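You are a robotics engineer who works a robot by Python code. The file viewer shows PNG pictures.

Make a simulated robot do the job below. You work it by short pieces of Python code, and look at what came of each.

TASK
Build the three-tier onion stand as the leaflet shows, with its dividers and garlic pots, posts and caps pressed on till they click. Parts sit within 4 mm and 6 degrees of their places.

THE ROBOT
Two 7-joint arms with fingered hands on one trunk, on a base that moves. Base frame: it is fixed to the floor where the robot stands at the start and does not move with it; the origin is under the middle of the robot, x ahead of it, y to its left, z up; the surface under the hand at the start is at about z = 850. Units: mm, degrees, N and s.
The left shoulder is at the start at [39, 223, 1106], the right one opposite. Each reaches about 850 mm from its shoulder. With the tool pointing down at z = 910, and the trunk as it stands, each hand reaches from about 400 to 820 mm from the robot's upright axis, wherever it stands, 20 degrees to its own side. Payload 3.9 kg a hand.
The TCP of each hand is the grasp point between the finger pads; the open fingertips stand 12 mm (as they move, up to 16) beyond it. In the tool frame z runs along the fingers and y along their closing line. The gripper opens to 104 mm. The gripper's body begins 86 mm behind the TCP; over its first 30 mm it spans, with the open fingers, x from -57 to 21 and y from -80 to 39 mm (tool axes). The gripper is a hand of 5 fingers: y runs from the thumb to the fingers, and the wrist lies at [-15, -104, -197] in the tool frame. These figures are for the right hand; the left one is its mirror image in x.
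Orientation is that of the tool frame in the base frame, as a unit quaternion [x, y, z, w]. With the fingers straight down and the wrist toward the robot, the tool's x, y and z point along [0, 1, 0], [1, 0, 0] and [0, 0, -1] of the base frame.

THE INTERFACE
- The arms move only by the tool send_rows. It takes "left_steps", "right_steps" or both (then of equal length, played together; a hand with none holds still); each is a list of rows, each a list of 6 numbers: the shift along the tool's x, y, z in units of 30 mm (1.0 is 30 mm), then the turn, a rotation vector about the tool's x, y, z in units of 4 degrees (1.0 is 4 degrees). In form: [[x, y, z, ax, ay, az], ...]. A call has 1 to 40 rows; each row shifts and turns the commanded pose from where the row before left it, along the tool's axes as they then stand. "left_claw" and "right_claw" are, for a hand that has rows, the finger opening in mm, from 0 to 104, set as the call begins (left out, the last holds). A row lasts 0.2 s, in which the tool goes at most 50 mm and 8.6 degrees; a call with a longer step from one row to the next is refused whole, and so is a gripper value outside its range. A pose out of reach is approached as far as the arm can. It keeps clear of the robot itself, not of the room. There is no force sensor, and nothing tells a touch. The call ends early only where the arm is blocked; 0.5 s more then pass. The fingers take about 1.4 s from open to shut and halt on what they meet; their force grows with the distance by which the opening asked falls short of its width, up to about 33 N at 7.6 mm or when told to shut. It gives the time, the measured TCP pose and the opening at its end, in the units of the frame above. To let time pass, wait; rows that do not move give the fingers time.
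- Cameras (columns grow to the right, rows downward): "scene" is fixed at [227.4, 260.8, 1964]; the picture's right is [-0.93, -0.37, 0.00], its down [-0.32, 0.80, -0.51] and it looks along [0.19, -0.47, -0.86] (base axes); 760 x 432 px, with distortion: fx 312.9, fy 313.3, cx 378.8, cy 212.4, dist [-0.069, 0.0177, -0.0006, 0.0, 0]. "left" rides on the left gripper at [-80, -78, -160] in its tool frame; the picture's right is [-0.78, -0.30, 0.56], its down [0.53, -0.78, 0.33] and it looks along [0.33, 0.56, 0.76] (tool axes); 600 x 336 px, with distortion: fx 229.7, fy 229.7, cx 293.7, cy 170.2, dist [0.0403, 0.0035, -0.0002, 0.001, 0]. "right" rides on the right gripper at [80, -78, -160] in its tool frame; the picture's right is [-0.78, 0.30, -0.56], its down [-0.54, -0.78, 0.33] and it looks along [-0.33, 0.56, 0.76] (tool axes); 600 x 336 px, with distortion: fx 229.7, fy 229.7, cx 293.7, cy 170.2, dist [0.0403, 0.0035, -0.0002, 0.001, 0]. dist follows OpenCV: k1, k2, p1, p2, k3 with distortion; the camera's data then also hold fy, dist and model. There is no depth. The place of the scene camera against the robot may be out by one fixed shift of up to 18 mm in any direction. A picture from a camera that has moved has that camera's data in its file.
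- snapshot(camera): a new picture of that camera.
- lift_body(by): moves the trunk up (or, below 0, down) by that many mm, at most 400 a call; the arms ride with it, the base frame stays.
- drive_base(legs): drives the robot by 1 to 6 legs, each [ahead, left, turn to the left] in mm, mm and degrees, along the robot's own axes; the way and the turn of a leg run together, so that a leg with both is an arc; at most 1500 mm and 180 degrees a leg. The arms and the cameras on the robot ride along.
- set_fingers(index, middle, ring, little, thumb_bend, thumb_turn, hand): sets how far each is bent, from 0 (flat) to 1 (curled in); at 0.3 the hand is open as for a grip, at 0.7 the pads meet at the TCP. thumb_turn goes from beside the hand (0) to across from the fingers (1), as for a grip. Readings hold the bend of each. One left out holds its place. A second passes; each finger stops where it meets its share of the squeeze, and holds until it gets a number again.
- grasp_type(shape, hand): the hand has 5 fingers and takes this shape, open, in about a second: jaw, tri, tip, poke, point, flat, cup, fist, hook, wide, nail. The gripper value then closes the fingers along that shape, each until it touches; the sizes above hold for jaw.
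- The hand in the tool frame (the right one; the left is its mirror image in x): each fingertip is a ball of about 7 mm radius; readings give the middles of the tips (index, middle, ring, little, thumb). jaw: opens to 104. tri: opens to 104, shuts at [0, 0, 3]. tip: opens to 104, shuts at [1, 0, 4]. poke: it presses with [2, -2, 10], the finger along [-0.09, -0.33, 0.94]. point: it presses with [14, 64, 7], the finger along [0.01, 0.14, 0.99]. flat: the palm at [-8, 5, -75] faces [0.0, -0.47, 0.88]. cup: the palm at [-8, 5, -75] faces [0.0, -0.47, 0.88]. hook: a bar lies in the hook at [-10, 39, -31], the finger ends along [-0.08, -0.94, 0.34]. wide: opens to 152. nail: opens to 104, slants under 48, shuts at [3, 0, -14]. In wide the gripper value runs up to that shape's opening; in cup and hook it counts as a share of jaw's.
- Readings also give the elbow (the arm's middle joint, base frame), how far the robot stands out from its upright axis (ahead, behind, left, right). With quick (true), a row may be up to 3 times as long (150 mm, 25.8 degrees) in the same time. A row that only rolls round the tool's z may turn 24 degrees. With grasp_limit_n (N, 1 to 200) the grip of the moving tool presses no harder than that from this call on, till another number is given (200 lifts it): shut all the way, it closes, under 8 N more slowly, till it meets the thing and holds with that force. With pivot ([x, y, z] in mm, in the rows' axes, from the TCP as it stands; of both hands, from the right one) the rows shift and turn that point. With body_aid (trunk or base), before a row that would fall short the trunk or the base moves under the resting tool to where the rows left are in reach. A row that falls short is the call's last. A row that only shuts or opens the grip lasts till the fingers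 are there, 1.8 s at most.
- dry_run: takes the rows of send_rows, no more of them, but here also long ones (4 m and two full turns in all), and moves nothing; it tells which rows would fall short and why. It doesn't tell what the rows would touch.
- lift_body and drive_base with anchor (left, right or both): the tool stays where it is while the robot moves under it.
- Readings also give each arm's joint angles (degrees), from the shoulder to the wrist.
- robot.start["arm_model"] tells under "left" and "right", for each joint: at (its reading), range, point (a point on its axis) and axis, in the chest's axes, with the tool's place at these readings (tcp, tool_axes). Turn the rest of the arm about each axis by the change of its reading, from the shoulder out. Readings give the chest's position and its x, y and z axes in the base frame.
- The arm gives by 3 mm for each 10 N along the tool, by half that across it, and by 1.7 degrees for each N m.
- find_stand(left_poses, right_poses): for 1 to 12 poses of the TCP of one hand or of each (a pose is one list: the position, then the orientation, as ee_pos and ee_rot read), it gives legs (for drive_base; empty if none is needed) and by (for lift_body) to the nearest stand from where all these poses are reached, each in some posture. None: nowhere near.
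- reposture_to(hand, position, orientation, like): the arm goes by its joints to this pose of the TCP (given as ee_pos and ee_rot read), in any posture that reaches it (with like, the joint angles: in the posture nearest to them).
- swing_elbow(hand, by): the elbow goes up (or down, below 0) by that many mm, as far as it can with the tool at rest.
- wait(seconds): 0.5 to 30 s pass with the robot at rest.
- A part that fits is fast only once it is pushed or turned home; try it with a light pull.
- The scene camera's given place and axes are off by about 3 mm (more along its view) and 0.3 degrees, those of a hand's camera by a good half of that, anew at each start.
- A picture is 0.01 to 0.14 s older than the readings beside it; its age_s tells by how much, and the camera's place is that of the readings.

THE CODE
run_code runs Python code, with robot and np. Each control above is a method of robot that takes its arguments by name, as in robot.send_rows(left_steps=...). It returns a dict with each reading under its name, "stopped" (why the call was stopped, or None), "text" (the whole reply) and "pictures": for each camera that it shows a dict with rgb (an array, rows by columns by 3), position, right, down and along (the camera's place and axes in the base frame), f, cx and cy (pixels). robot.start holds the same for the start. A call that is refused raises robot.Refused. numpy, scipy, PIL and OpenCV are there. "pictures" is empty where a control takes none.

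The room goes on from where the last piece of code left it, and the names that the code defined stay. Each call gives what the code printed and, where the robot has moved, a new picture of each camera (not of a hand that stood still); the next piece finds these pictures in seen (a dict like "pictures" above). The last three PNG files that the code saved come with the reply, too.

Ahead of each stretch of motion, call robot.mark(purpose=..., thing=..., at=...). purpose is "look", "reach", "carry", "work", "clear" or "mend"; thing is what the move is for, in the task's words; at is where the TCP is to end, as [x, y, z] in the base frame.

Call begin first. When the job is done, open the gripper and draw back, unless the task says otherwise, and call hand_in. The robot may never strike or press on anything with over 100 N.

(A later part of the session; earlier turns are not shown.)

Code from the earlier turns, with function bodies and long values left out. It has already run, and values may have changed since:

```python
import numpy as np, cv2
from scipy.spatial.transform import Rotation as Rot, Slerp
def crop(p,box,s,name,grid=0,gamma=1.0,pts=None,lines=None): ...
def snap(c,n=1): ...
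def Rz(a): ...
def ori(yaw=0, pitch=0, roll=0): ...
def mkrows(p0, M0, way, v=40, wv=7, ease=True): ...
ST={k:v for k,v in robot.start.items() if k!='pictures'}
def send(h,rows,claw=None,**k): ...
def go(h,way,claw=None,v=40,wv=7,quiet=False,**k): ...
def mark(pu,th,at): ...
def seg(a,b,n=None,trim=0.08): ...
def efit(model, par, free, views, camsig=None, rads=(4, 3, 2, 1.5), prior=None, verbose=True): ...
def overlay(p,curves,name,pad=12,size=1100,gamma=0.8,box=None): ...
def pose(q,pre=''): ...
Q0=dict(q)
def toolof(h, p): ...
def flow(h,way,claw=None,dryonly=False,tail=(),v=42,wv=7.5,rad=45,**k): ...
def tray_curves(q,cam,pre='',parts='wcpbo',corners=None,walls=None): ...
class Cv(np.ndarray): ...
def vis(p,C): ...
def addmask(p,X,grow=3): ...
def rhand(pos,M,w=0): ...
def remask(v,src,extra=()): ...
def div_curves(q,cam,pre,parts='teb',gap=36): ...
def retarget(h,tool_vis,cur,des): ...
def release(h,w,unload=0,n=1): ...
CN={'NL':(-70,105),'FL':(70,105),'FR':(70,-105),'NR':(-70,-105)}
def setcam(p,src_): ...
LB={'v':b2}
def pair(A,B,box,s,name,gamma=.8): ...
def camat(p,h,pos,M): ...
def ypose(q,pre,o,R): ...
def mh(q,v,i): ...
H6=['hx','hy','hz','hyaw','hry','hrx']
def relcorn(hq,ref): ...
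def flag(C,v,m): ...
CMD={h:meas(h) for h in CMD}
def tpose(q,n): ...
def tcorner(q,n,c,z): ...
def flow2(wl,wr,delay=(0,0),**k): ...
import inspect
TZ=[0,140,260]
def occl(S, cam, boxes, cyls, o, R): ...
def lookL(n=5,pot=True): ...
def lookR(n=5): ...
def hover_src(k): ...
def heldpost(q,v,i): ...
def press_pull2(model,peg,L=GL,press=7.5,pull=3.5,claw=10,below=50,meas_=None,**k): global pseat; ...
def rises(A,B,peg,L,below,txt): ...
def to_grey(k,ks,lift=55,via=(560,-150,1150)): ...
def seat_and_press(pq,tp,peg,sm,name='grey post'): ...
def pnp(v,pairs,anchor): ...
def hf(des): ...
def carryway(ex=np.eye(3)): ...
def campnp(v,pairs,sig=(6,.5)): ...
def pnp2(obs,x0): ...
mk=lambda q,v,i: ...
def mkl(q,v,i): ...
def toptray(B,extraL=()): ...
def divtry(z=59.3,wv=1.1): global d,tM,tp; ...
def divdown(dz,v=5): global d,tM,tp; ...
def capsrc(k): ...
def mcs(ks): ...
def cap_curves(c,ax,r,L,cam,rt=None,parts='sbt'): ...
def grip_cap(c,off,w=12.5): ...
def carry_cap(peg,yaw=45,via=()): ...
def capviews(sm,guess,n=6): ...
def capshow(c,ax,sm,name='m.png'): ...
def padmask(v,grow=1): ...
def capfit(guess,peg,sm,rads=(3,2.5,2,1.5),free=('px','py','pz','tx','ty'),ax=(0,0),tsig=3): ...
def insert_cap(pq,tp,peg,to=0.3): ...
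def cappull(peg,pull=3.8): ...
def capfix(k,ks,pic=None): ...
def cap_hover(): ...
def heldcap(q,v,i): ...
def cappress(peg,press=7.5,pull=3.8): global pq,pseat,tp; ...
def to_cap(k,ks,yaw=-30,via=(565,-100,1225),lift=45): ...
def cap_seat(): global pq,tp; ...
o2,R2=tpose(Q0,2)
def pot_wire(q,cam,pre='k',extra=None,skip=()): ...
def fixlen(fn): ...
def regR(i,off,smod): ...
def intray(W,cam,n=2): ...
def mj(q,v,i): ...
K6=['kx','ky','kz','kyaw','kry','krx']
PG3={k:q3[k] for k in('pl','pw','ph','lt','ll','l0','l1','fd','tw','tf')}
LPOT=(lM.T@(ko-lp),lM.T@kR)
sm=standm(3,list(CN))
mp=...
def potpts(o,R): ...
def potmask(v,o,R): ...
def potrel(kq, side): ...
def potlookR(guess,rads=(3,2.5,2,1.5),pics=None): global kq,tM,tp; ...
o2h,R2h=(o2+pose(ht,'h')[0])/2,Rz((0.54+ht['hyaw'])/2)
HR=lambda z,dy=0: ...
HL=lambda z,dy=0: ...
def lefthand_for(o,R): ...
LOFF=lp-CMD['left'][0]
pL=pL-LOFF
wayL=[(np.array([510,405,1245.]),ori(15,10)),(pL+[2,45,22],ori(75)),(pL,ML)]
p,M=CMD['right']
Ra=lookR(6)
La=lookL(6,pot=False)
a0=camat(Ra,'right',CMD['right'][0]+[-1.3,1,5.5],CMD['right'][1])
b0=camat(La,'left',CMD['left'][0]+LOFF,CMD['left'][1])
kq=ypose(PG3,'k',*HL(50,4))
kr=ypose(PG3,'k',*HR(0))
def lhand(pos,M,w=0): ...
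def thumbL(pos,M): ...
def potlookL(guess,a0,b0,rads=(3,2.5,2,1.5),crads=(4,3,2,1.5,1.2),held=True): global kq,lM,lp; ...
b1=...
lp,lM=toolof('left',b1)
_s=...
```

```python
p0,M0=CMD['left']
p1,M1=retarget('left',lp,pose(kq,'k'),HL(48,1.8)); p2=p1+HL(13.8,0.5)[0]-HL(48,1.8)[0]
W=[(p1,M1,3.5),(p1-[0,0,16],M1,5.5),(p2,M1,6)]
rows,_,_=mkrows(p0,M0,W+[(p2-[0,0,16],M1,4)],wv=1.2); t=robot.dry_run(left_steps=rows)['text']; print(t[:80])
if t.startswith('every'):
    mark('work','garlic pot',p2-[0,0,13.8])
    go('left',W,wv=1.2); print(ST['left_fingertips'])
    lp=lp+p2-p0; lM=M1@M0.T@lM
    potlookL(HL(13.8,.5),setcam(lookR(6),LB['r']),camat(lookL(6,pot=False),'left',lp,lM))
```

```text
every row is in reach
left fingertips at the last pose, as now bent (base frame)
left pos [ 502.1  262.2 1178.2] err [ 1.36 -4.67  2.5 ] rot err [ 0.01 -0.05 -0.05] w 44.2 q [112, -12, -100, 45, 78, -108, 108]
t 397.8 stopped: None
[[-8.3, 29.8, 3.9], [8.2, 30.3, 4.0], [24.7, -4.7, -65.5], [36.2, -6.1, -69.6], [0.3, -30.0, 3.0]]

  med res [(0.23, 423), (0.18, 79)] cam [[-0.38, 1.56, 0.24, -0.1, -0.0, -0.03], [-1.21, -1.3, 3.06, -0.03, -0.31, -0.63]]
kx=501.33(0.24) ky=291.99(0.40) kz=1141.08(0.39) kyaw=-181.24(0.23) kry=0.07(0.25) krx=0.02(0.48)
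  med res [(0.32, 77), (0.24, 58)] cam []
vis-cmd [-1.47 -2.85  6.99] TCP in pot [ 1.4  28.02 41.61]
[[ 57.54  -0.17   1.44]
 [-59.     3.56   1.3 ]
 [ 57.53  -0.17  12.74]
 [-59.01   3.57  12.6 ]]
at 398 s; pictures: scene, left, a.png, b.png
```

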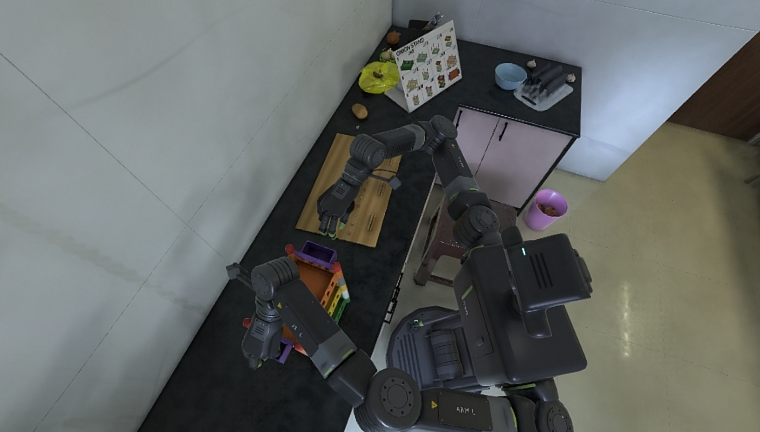

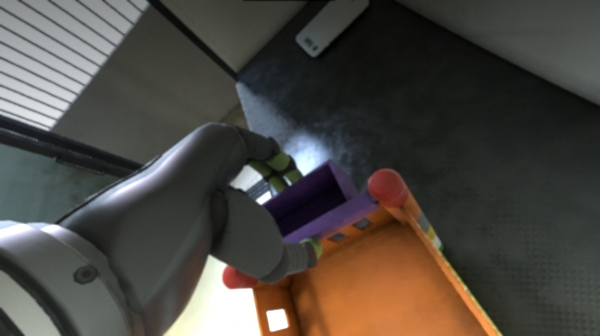

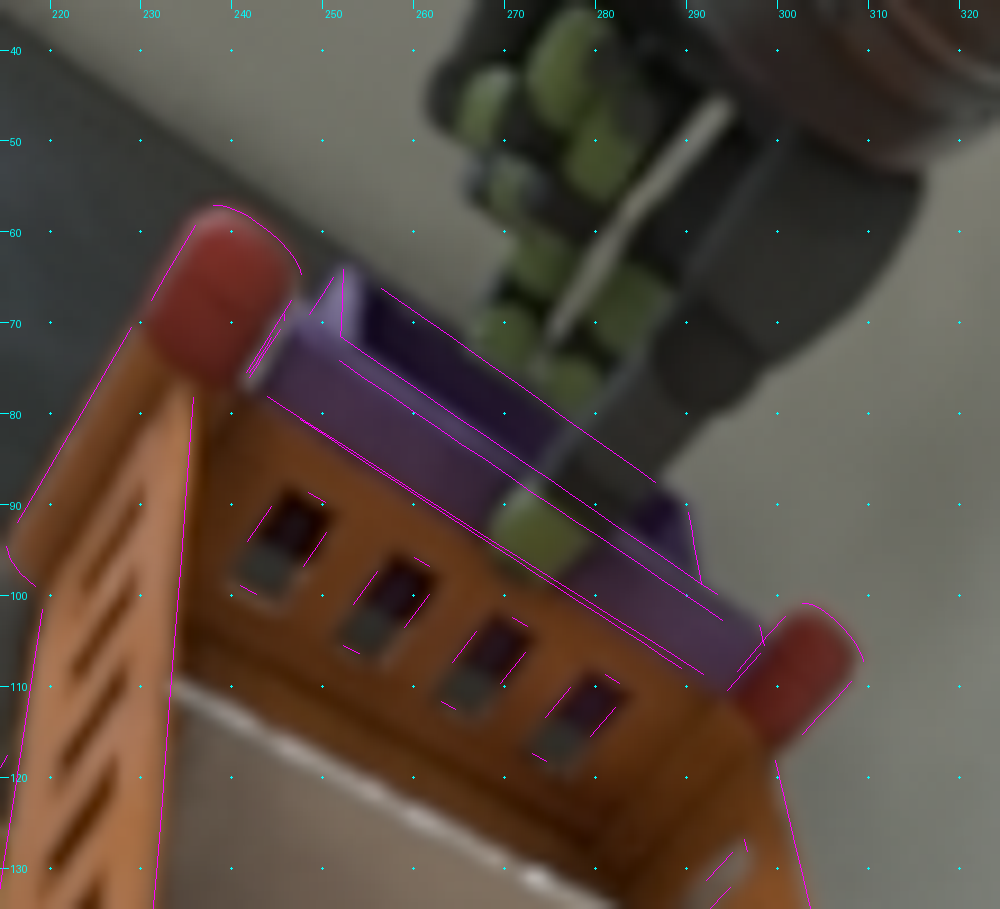

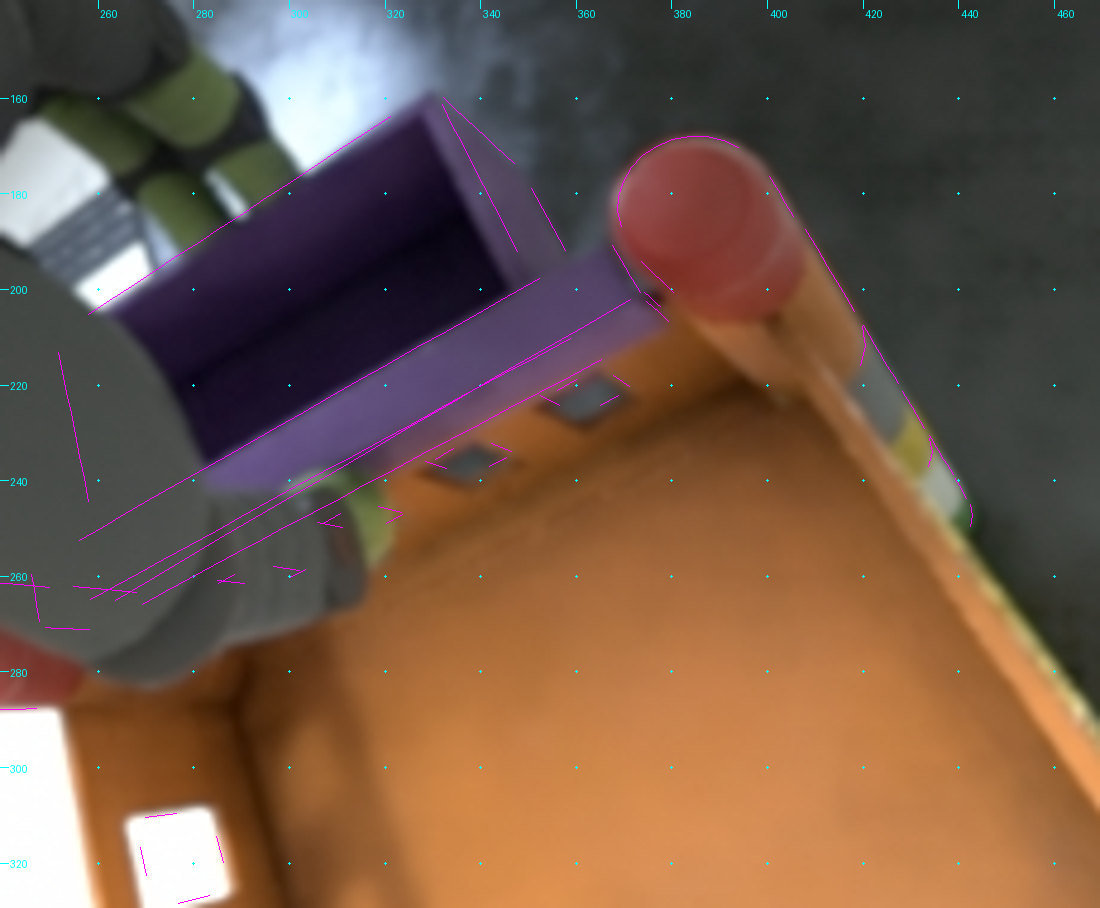

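```python
def tray_extra(cam):
    # inner rim edges of the top tray, seen from above
    E=[([68.65,-60,58.2],[68.65,88,58.2]),([71.65,-60,58.2],[71.65,88,58.2]),([-68.65,-60,58.2],[-68.65,88,58.2])]
    return [Cv(seg(a,b,14,0)@R2h.T+o2h) for a,b in E]
def jointL(a,b,guess,sigcam=(2.5,.25),rads=(2,1.5,1.2)):
    A=potmask(potmask(dict(a,mask=None),*guess),*HR(0))['mask']; B=potmask(dict(b,mask=None),*guess)['mask']
    lp_,lM_=toolof('left',b); th=addmask(dict(a,mask=None),thumbL(lp_,lM_),1)['mask']|padmask(a,1)['mask']
    M1=[A|th,B]; M2=[th,np.zeros_like(B)]; vs=[a,b]
    def m(q,v,i):
        S=sm(Q0,v,i)+(tray_extra(v['position']) if i else []); Pw=mp(q,v,i)
        return flag(S,vs[i],M1[i])+flag(Pw,vs[i],M2[i])
    return efit(m,ypose(PG3,'k',*guess),K6,vs,[(2,.2),sigcam],rads=rads)
lp0=CMD['left'][0]+[-1.7,-2.5,5.2]; lM0=lM
bb=camat(LB['v'],'left',lp0,Rot.from_rotvec(np.radians([-.15,0,0])).as_matrix()@CMD['left'][1])
for g in (pose(kq,'k'),HL(13,1)):
    kj,vj=jointL(LB['r'],bb,g,rads=(3,2,1.5,1.2)); print(potrel(kj,1)); l_,M_=toolof('left',vj[1]); print(l_-CMD['left'][0],Rot.from_matrix(M_@CMD['left'][1].T).as_rotvec(degrees=True))
overlay(vj[1],vis(vj[1],mp(kj,vj[1],1)+sm(Q0,vj[1],1)+tray_extra(0)),'b.png',box=(240,140,470,336),size=1200)
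crop(vj[1],(290,150,410,250),10,'a.png',grid=10,gamma=.6)
```

```text
kx=501.56(0.25) ky=291.69(0.39) kz=1140.31(0.39) kyaw=178.34(0.22) kry=1.07(0.24) krx=0.68(0.42)
  med res [(0.28, 336), (0.2, 157)] cam [[-0.16, 0.09, -0.29, 0.04, 0.01, -0.06], [-0.71, -0.52, 2.44, -0.1, -0.32, -0.27]]
[[ 56.88  -0.52   2.22]
 [-59.61   4.07   0.04]
 [ 56.67  -0.37  13.51]
 [-59.82   4.21  11.33]]
[-1.16 -2.93  7.07] [-0.25 -0.32 -0.27]
kx=501.40(0.25) ky=291.76(0.42) kz=1141.10(0.41) kyaw=-180.86(0.23) kry=-0.10(0.25) krx=0.13(0.45)
  med res [(0.26, 338), (0.21, 154)] cam [[-0.26, -0.01, -0.24, 0.04, -0.02, -0.03], [-0.57, -0.53, 2.39, -0.09, -0.3, -0.24]]
[[ 58.02   0.03   1.37]
 [-58.54   2.99   1.58]
 [ 58.04   0.05  12.67]
 [-58.52   3.02  12.88]]
[-1.1  -2.96  7.05] [-0.24 -0.3  -0.24]
at 398 s; pictures: b.png, a.png
```

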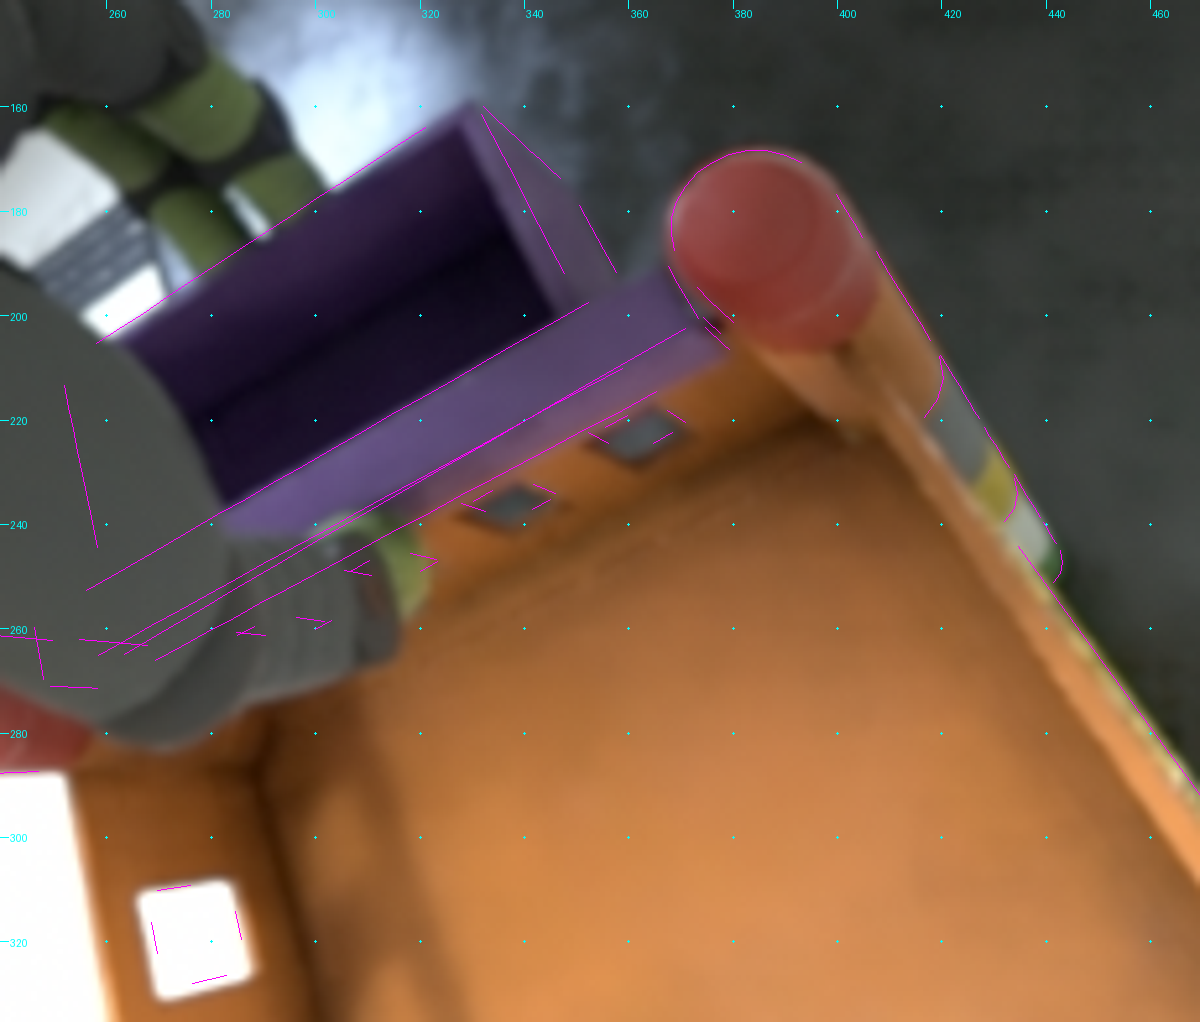

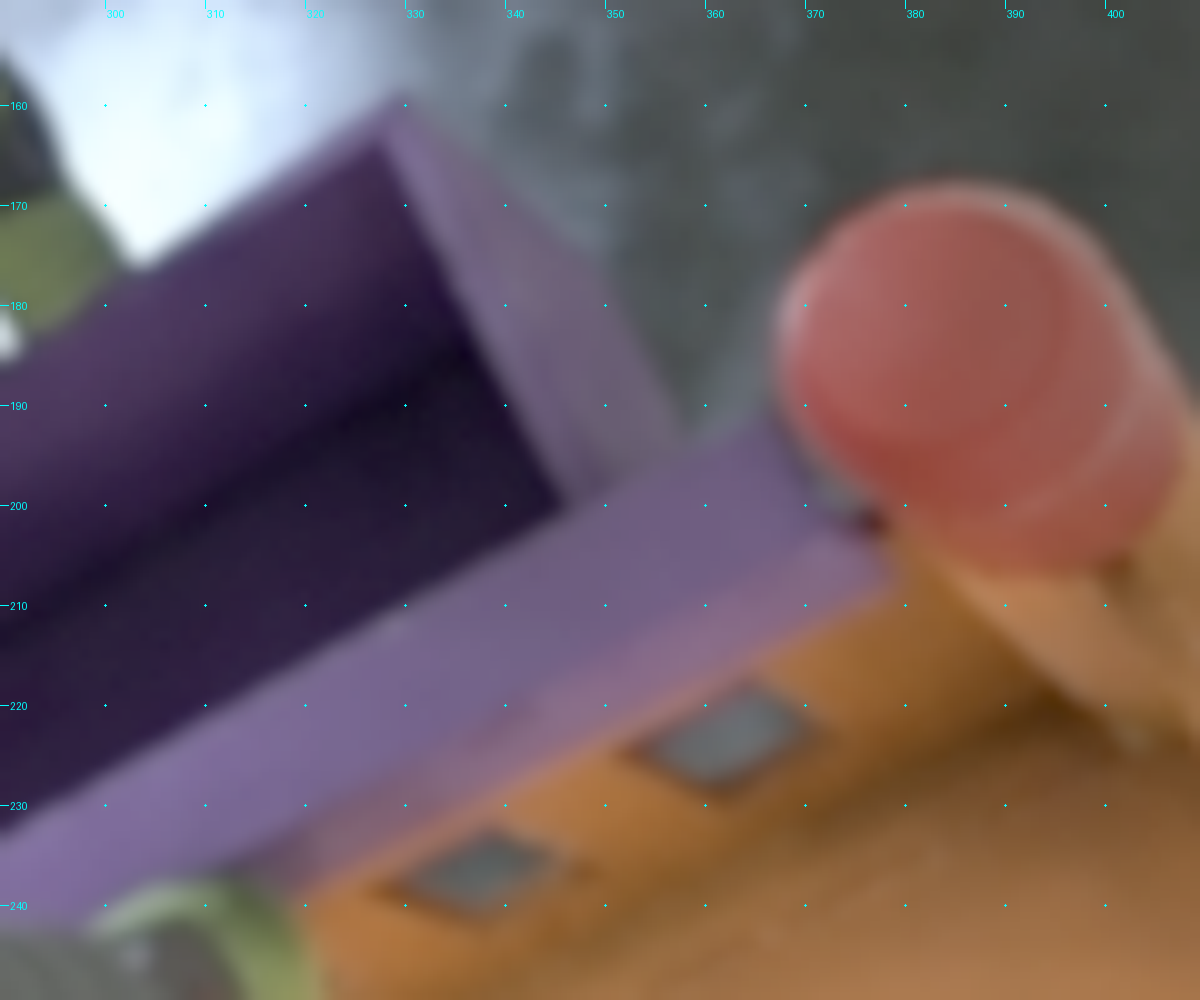

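```python
kq=kj; lp,lM=toolof('left',vj[1]); p0,M0=CMD['left']
p1,M1=retarget('left',lp,pose(kq,'k'),HL(13.2,-0.55))
print(p1-p0,Rot.from_matrix(M1@M0.T).as_rotvec(degrees=True))
go('left',[(p1,M1),(p1,M1),(p1-[0,0,6.5],M1,2.2)],wv=0.9); print(ST['left_fingertips'])
lp=lp+CMD['left'][0]-p0; lM=M1@M0.T@lM
def lookpotL(g):
    global kq,lp,lM
    a=setcam(lookR(6),LB['r']); b=camat(lookL(6,pot=False),'left',lp,lM)
    kq,vj=jointL(a,b,g,rads=(3,2,1.5,1.2)); LB['r'],LB['v']=vj; lp,lM=toolof('left',vj[1]); print(potrel(kq,1),lp-CMD['left'][0])
    overlay(vj[0],vis(vj[0],mp(kq,vj[0],0)),'a.png',box=(225,50,315,130),size=900,gamma=.6)
    overlay(vj[1],vis(vj[1],mp(kq,vj[1],1)),'b.png',box=(260,140,420,270),size=1000,gamma=.6)
lookpotL(HL(6.7,-.5))
```

```text
[-0.21 -2.12  0.46] [ 0.13 -0.1   1.45]
left pos [ 500.8  261.5 1172.3] err [ 0.27 -3.26  2.63] rot err [-0.01  0.02  0.33] w 44.2 q [111, -13, -100, 44, 78, -109, 109]
t 399.4 stopped: None
[[-8.3, 29.8, 3.9], [8.2, 30.3, 4.0], [24.7, -4.7, -65.5], [36.2, -6.1, -69.6], [0.3, -30.0, 3.0]]
kx=500.62(0.24) ky=289.51(0.38) kz=1134.50(0.38) kyaw=-180.35(0.20) kry=1.21(0.24) krx=1.14(0.40)
  med res [(0.25, 326), (0.25, 154)] cam [[-0.36, -0.04, -0.27, 0.07, -0.02, -0.04], [-0.59, 0.53, 0.05, -0.01, -0.04, -0.01]]
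[[ 56.93  -1.15  -3.09]
 [-59.63   0.77  -5.55]
 [ 56.7   -0.93   8.2 ]
 [-59.86   0.99   5.75]] [-1.57 -2.45  7.03]
at 399 s; pictures: scene, left, a.png, b.png
```

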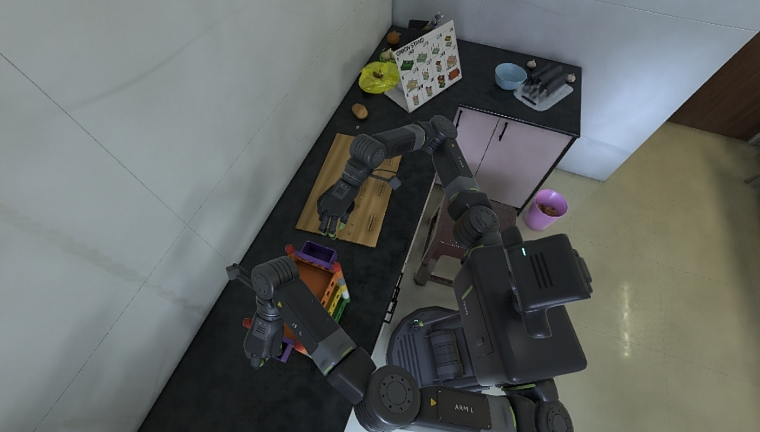

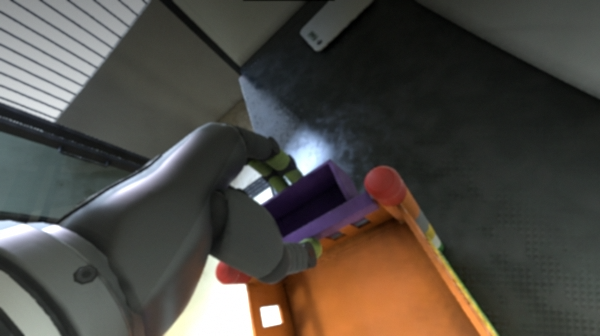

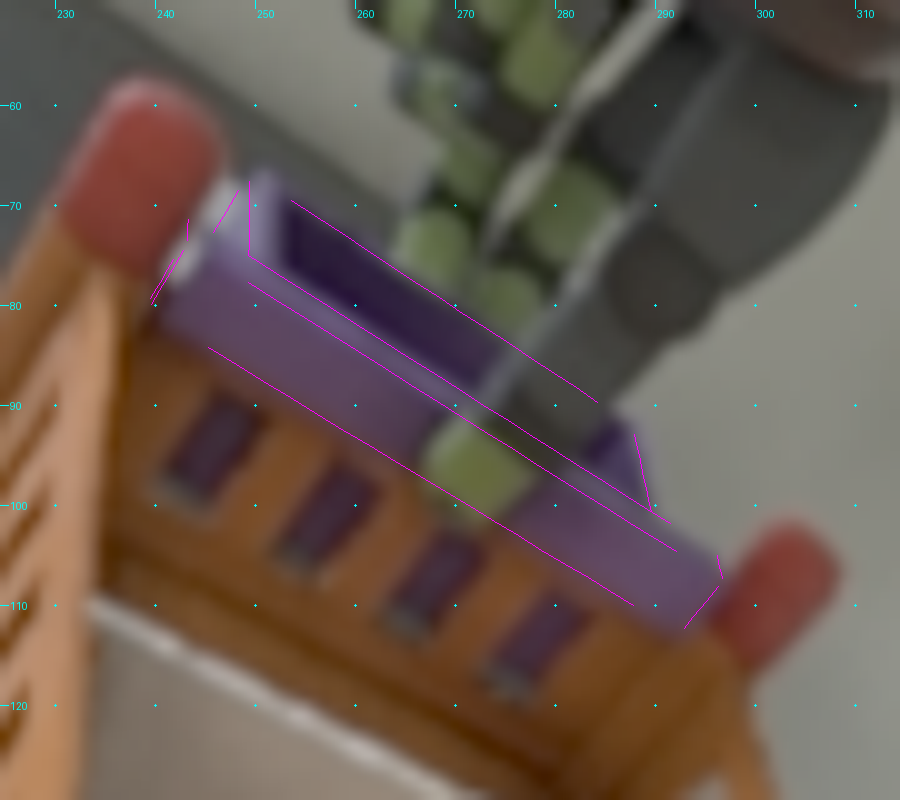

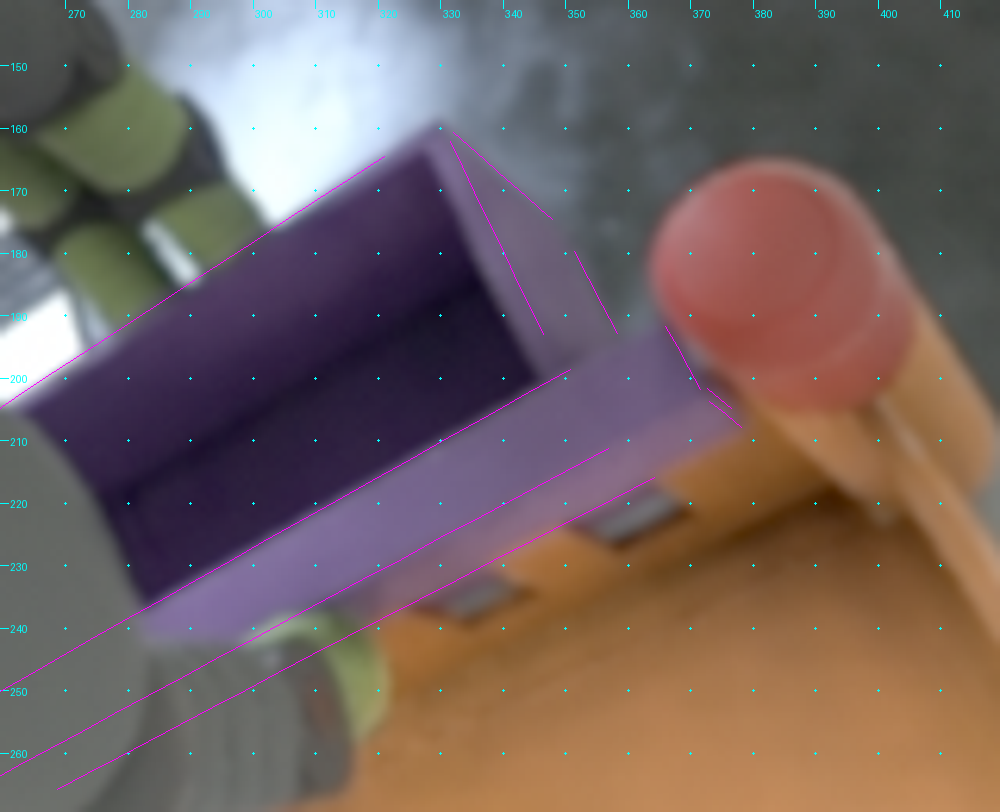

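```python
p0,M0=CMD['left']
go('left',[(p0+[0.3,0,-7.6],M0,2.6)]); print(ST['left_fingertips'])
lp=lp+CMD['left'][0]-p0
lookpotL(HL(0,-.3))
p,M=CMD['left']
wayOut=[(p+[0,0,42],None),(np.array([480,370,1250.]),ori(50,8))]
print(flow('left',wayOut,dryonly=True))
```

```text
left pos [ 500.4  261.9 1164.2] err [-0.43 -2.86  2.13] rot err [-0.12  0.03 -0.02] w 44.5 q [110, -13, -100, 45, 78, -109, 110]
t 400.3 stopped: None
[[-8.3, 29.8, 3.9], [9.3, 30.1, 4.9], [24.7, -4.7, -65.5], [36.2, -6.1, -69.6], [0.3, -30.0, 3.0]]
kx=499.99(0.26) ky=289.24(0.40) kz=1127.86(0.38) kyaw=-178.55(0.22) kry=-0.75(0.25) krx=0.73(0.42)
  med res [(0.26, 328), (0.31, 149)] cam [[-0.17, -0.06, 0.1, -0.01, -0.05, 0.01], [-0.1, 0.16, 0.62, -0.04, 0.03, -0.11]]
[[ 58.8    0.19 -12.05]
 [-57.77  -1.56 -10.51]
 [ 58.95   0.34  -0.75]
 [-57.63  -1.41   0.78]] [-1.6  -2.23  7.63]
(9, 'every row is in reach\nleft fingertips at the last pose, as now bent (base frame): [[505.0, 384.0, 1253.0], [492.0, 395.0, 1253.0], [451.0, 371.0, 1316.0], [441.0, 378.0, 1321.0], [461.0, 344.0, 1245.0]]')
at 400 s; pictures: scene, left, a.png, b.png
```

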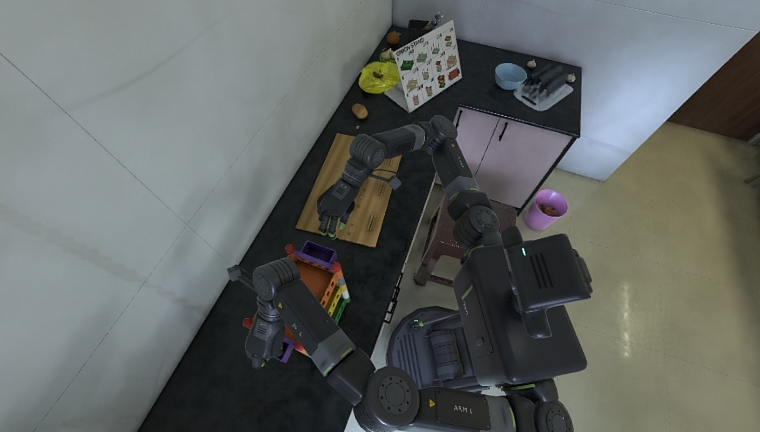

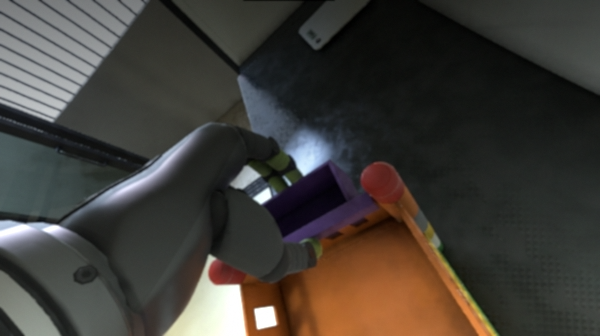

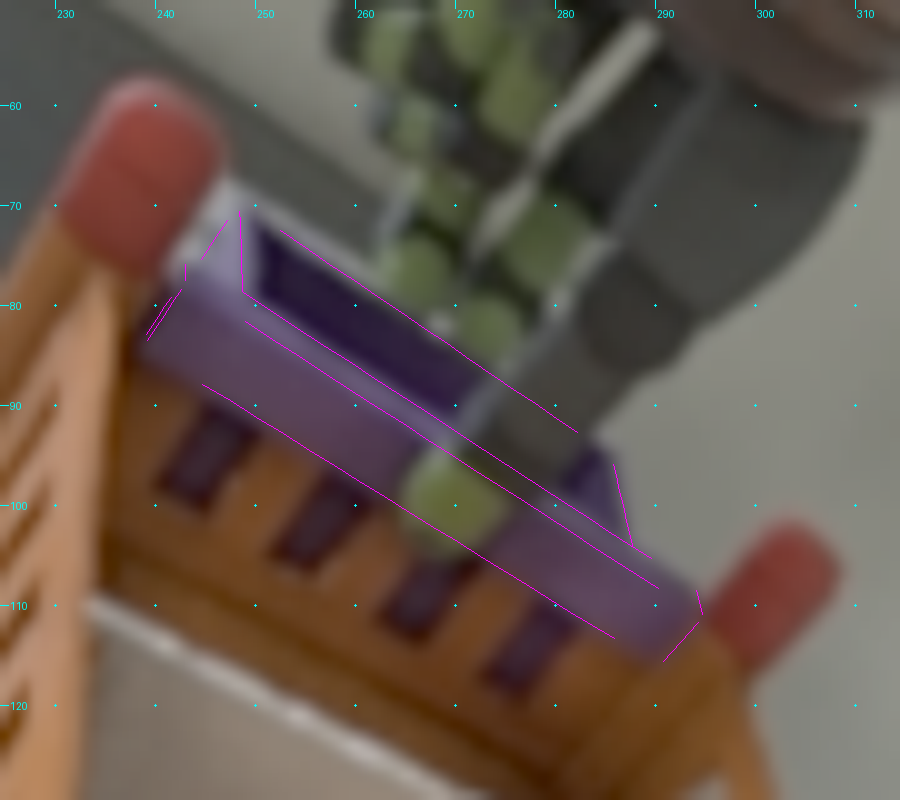

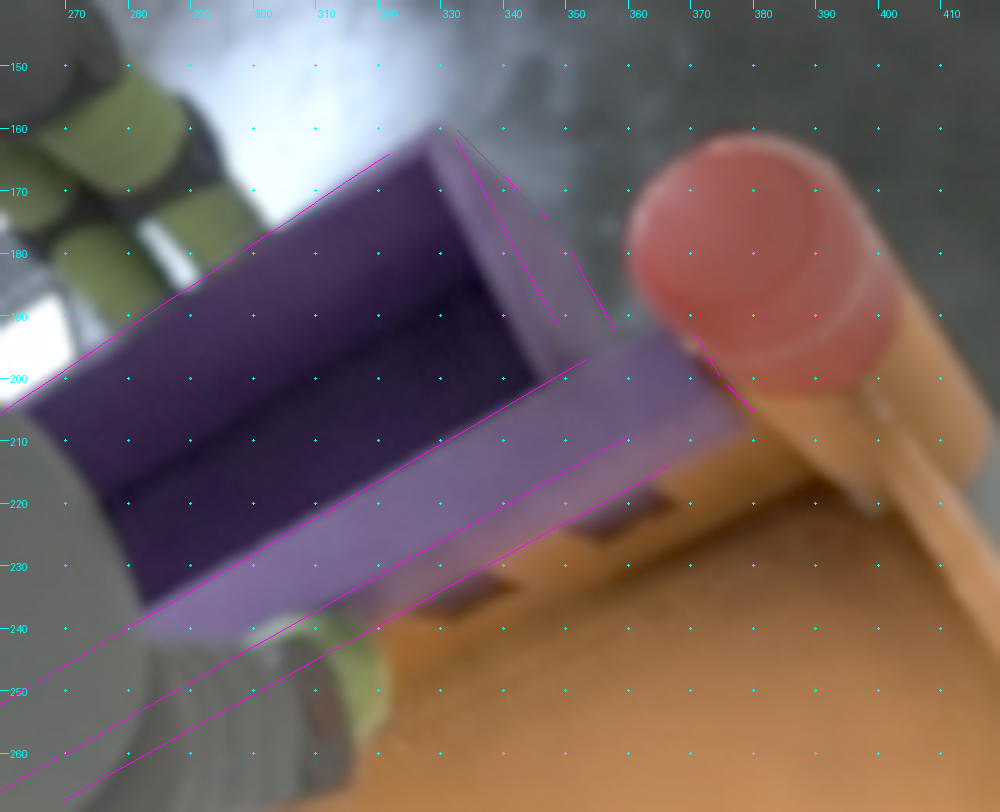

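```python
p,M=CMD['left']
wayOut=[(p+[0,0,46],None),(np.array([500,385,1240.]),ori(30,10)),(np.array([440,470,1190.]),ori(-39,50,-18))]
wayR=[(np.array([450,-140,1235.]),ori(72,28))]
t=flow2(wayOut,wayR,delay=(0,3),dryonly=True); print(t[:60])
if t.startswith('every'):
    mark('clear','garlic pot',wayOut[-1][0])
    release('left',64,0.3,n=3)
    if ST['left_grip_width']<58: send('left',[[0.]*6]*2); print(ST['left_grip_width'])
    flow2(wayOut,wayR,delay=(0,3),cr=60)
    Ra=lookR(8); La=lookL(8,pot=False)
    crop(Ra,(100,20,380,300),3.8,'a.png',gamma=.7); crop(La,(330,60,600,336),3.9,'b.png',gamma=.8)
    S_=snap('scene',6); crop(S_,(225,225,375,385),6.5,'c.png',gamma=.8)
```

```text
every row is in reach
left fingertips at the last pose, as n
left pos [ 500.8  261.5 1164.1] err [-0.03 -3.26  1.73] rot err [-0.13  0.02  0.21] w 65.3 q [110, -13, -100, 44, 78, -109, 110]
t 402.0 stopped: None
left pos [ 438.8  465.  1192. ] err [-1.2 -5.   2. ] rot err [ 0.12 -0.31  0.18] w 65.3 q [73, 40, -50, 56, 141, -64, -54]
right pos [ 449.4 -141.4 1236.4] err [-0.6 -1.4  1.4] rot err [-0.44  0.17 -0.01] w 60.5 q [112, 107, -77, 122, 128, -60, -23]
t 406.9 stopped: None
at 407 s; pictures: scene, right, left, a.png, b.png, c.png
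```

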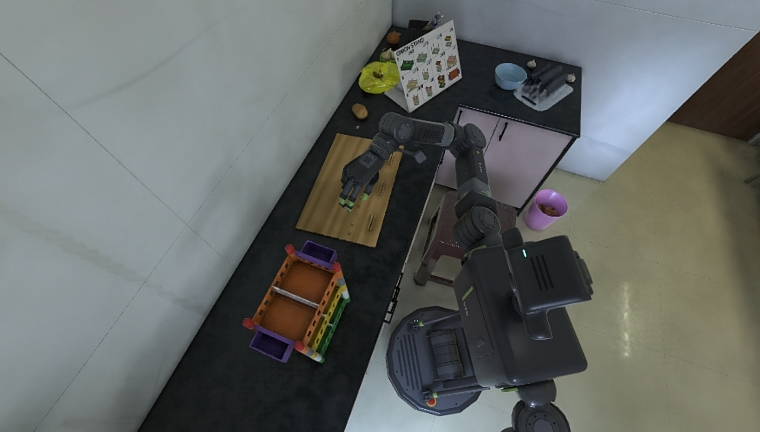

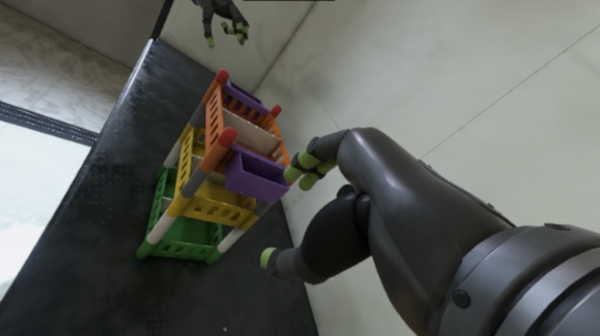

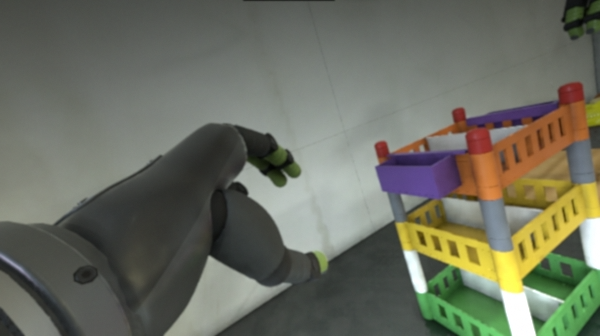

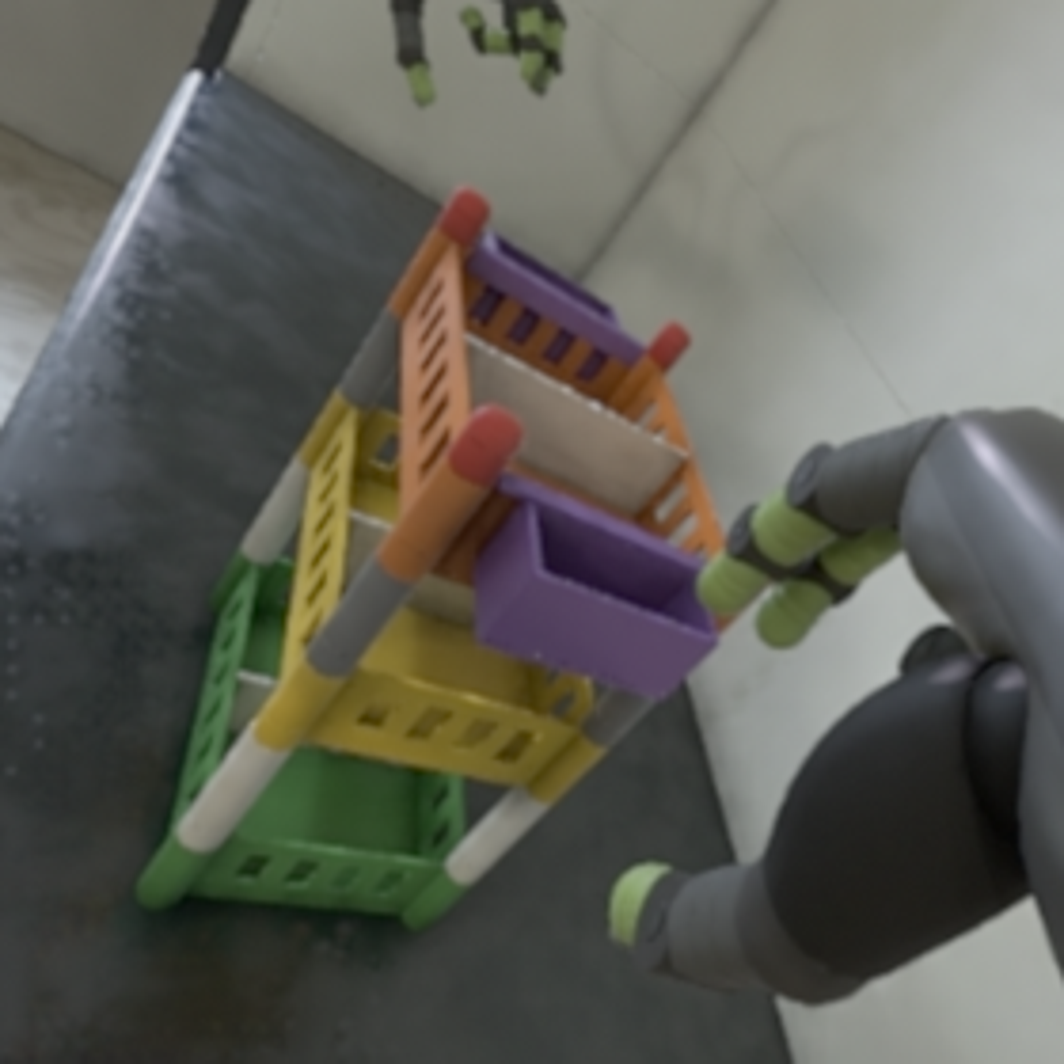

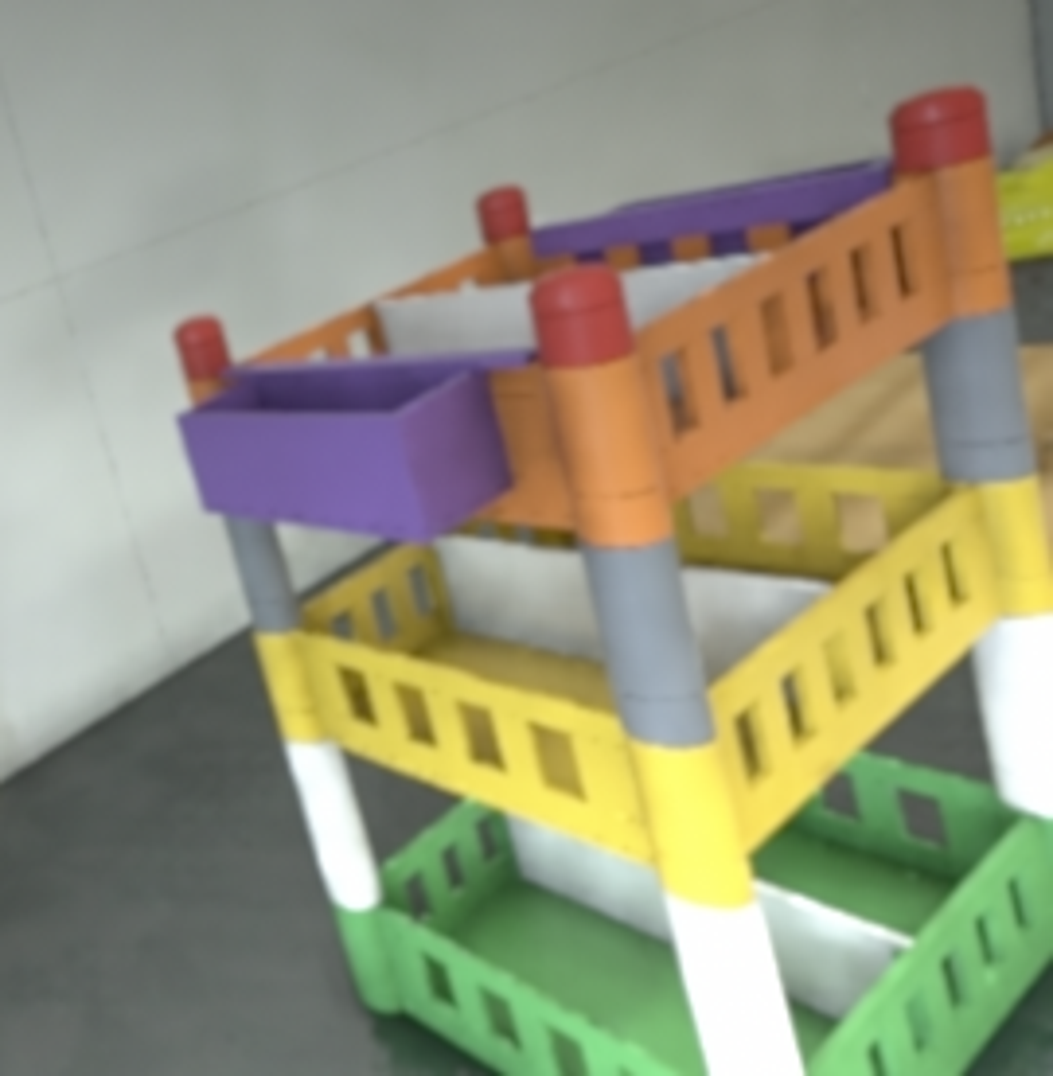

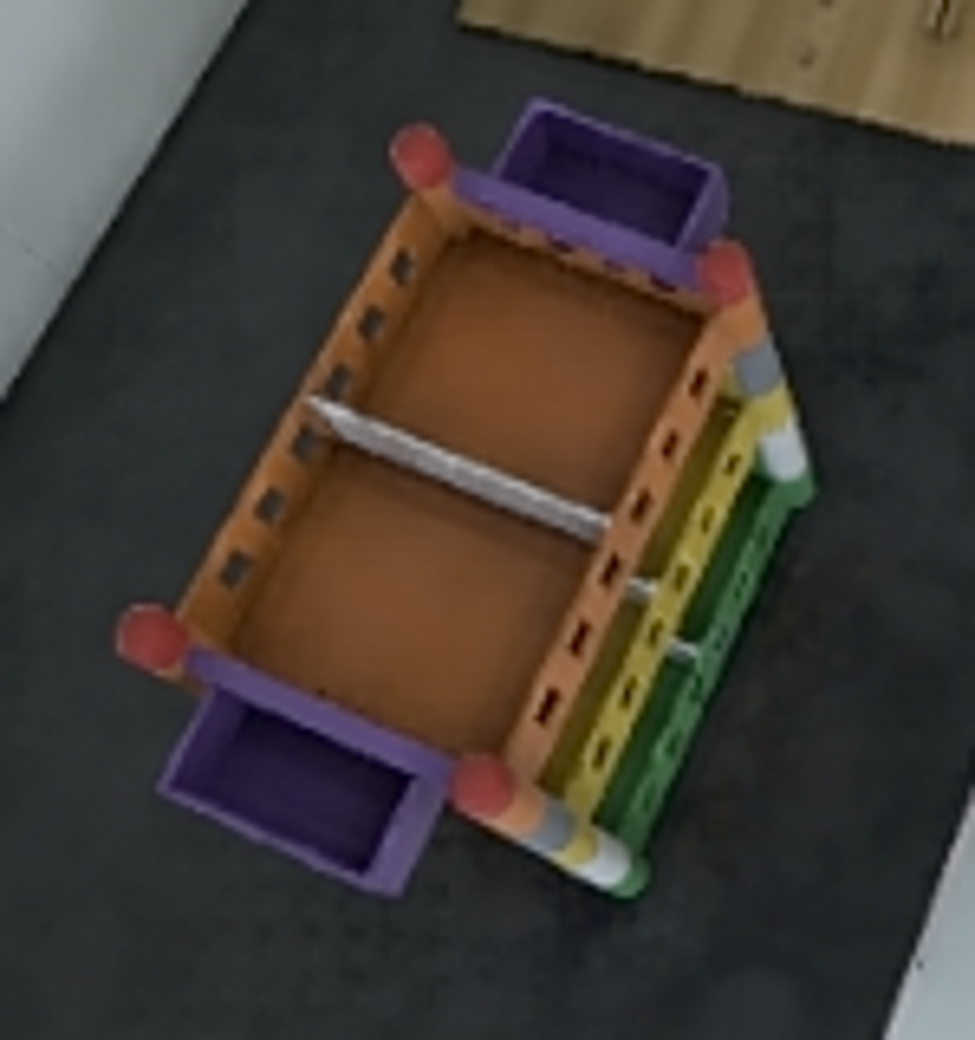

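```python
a0=camat(Ra,'right',CMD['right'][0]+[-1.5,.5,6],CMD['right'][1]); b0=camat(La,'left',CMD['left'][0]+LOFF,CMD['left'][1])
a=potmask(potmask(a0,*HL(0)),*HR(0)); b=potmask(potmask(b0,*HL(0)),*HR(0))
_,(a2,b2)=efit(sm,Q0,[],[a,b],[(4,.4),(4,.4)],rads=(5,4,3,2,1.5,1.2))
for n in range(3):
    o_,R_=tpose(Q0,n)
    def mn(q,v,i,n=n):
        C=tray_curves(q,v['position'],'h','wcbof'); o,R=pose(Q0,'g')
        bx=[((-72.5,-107.5,TZ[k]+3),(72.5,107.5,TZ[k]+58.5)) for k in range(n+1,3)]; cy=[(*CN[c],10.6,TZ[n]+60,345) for c in CN]
        bad=occl(np.vstack(C),v['position'],bx,cy,o,R); out=[];k=0
        for S in C: out.append(Cv(np.asarray(S),bad[k:k+len(S)]|S.bad)); k+=len(S)
        return out
    h,_=efit(mn,ypose(Q0,'h',o_,R_),H6,[a2,b2],rads=(2,1.5,1.2),verbose=False); print('tray',n,relcorn(h,(o_,R_)).round(1).tolist())
a3=remask(a2,a0); b3=remask(b2,b0)
res={}
for nm,H in(('left',HL),('right',HR)):
    k_,_=efit(mp,ypose(PG3,'k',*H(0)),K6,[a3,b3],rads=(3,2,1.5),verbose=False); o_,R_=pose(k_,'k'); oi,Ri=H(0); res[nm]=k_
    print('pot',nm,'centre off',((o_+R_@[0,25,22])-(oi+Ri@[0,25,22])).round(1),'turn',Rot.from_matrix(R_@Ri.T).as_rotvec(degrees=True).round(1))
D=[]
for n in range(3):
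    o_,R_=tpose(Q0,n); D+=div_curves(ypose(dict(Q0,dl=135.8,dh=49.7,dt=3),'d_',o_+R_@[0,0,7.5],R_@Rz(90)),b3['position'],'d_','t')
overlay(b3,vis(b3,mp(res['left'],b3,1)+mp(res['right'],b3,1)+D),'b.png',box=(360,70,600,336),size=1150)
S0=robot.start['pictures']['scene']; pair(S0,S_,(200,0,600,432),2.2,'a.png')
```

```text
med res [(0.27, 477), (0.24, 530)] cam [[-1.88, 0.75, 1.6, -0.54, -0.06, -0.46], [-0.99, -2.24, -0.05, 0.01, -0.17, -0.1]]
tray 0 [[0.2, 0.0, -0.2], [0.2, -0.2, -0.1], [-0.1, -0.2, 0.4], [-0.1, 0.0, 0.3]]
tray 1 [[0.4, 0.0, -0.3], [0.4, -0.2, -0.2], [0.1, -0.2, -0.0], [0.1, 0.0, -0.1]]
tray 2 [[-0.2, -0.3, -0.1], [-0.2, 0.1, -0.4], [0.4, 0.1, -0.1], [0.4, -0.3, 0.2]]
pot left centre off [-1.  -0.1 -0.2] turn [-0.9  1.1 -0.6]
pot right centre off [-0.6 -0.1 -0.1] turn [1.6 1.  0.9]
at 407 s; pictures: b.png, a.png
```

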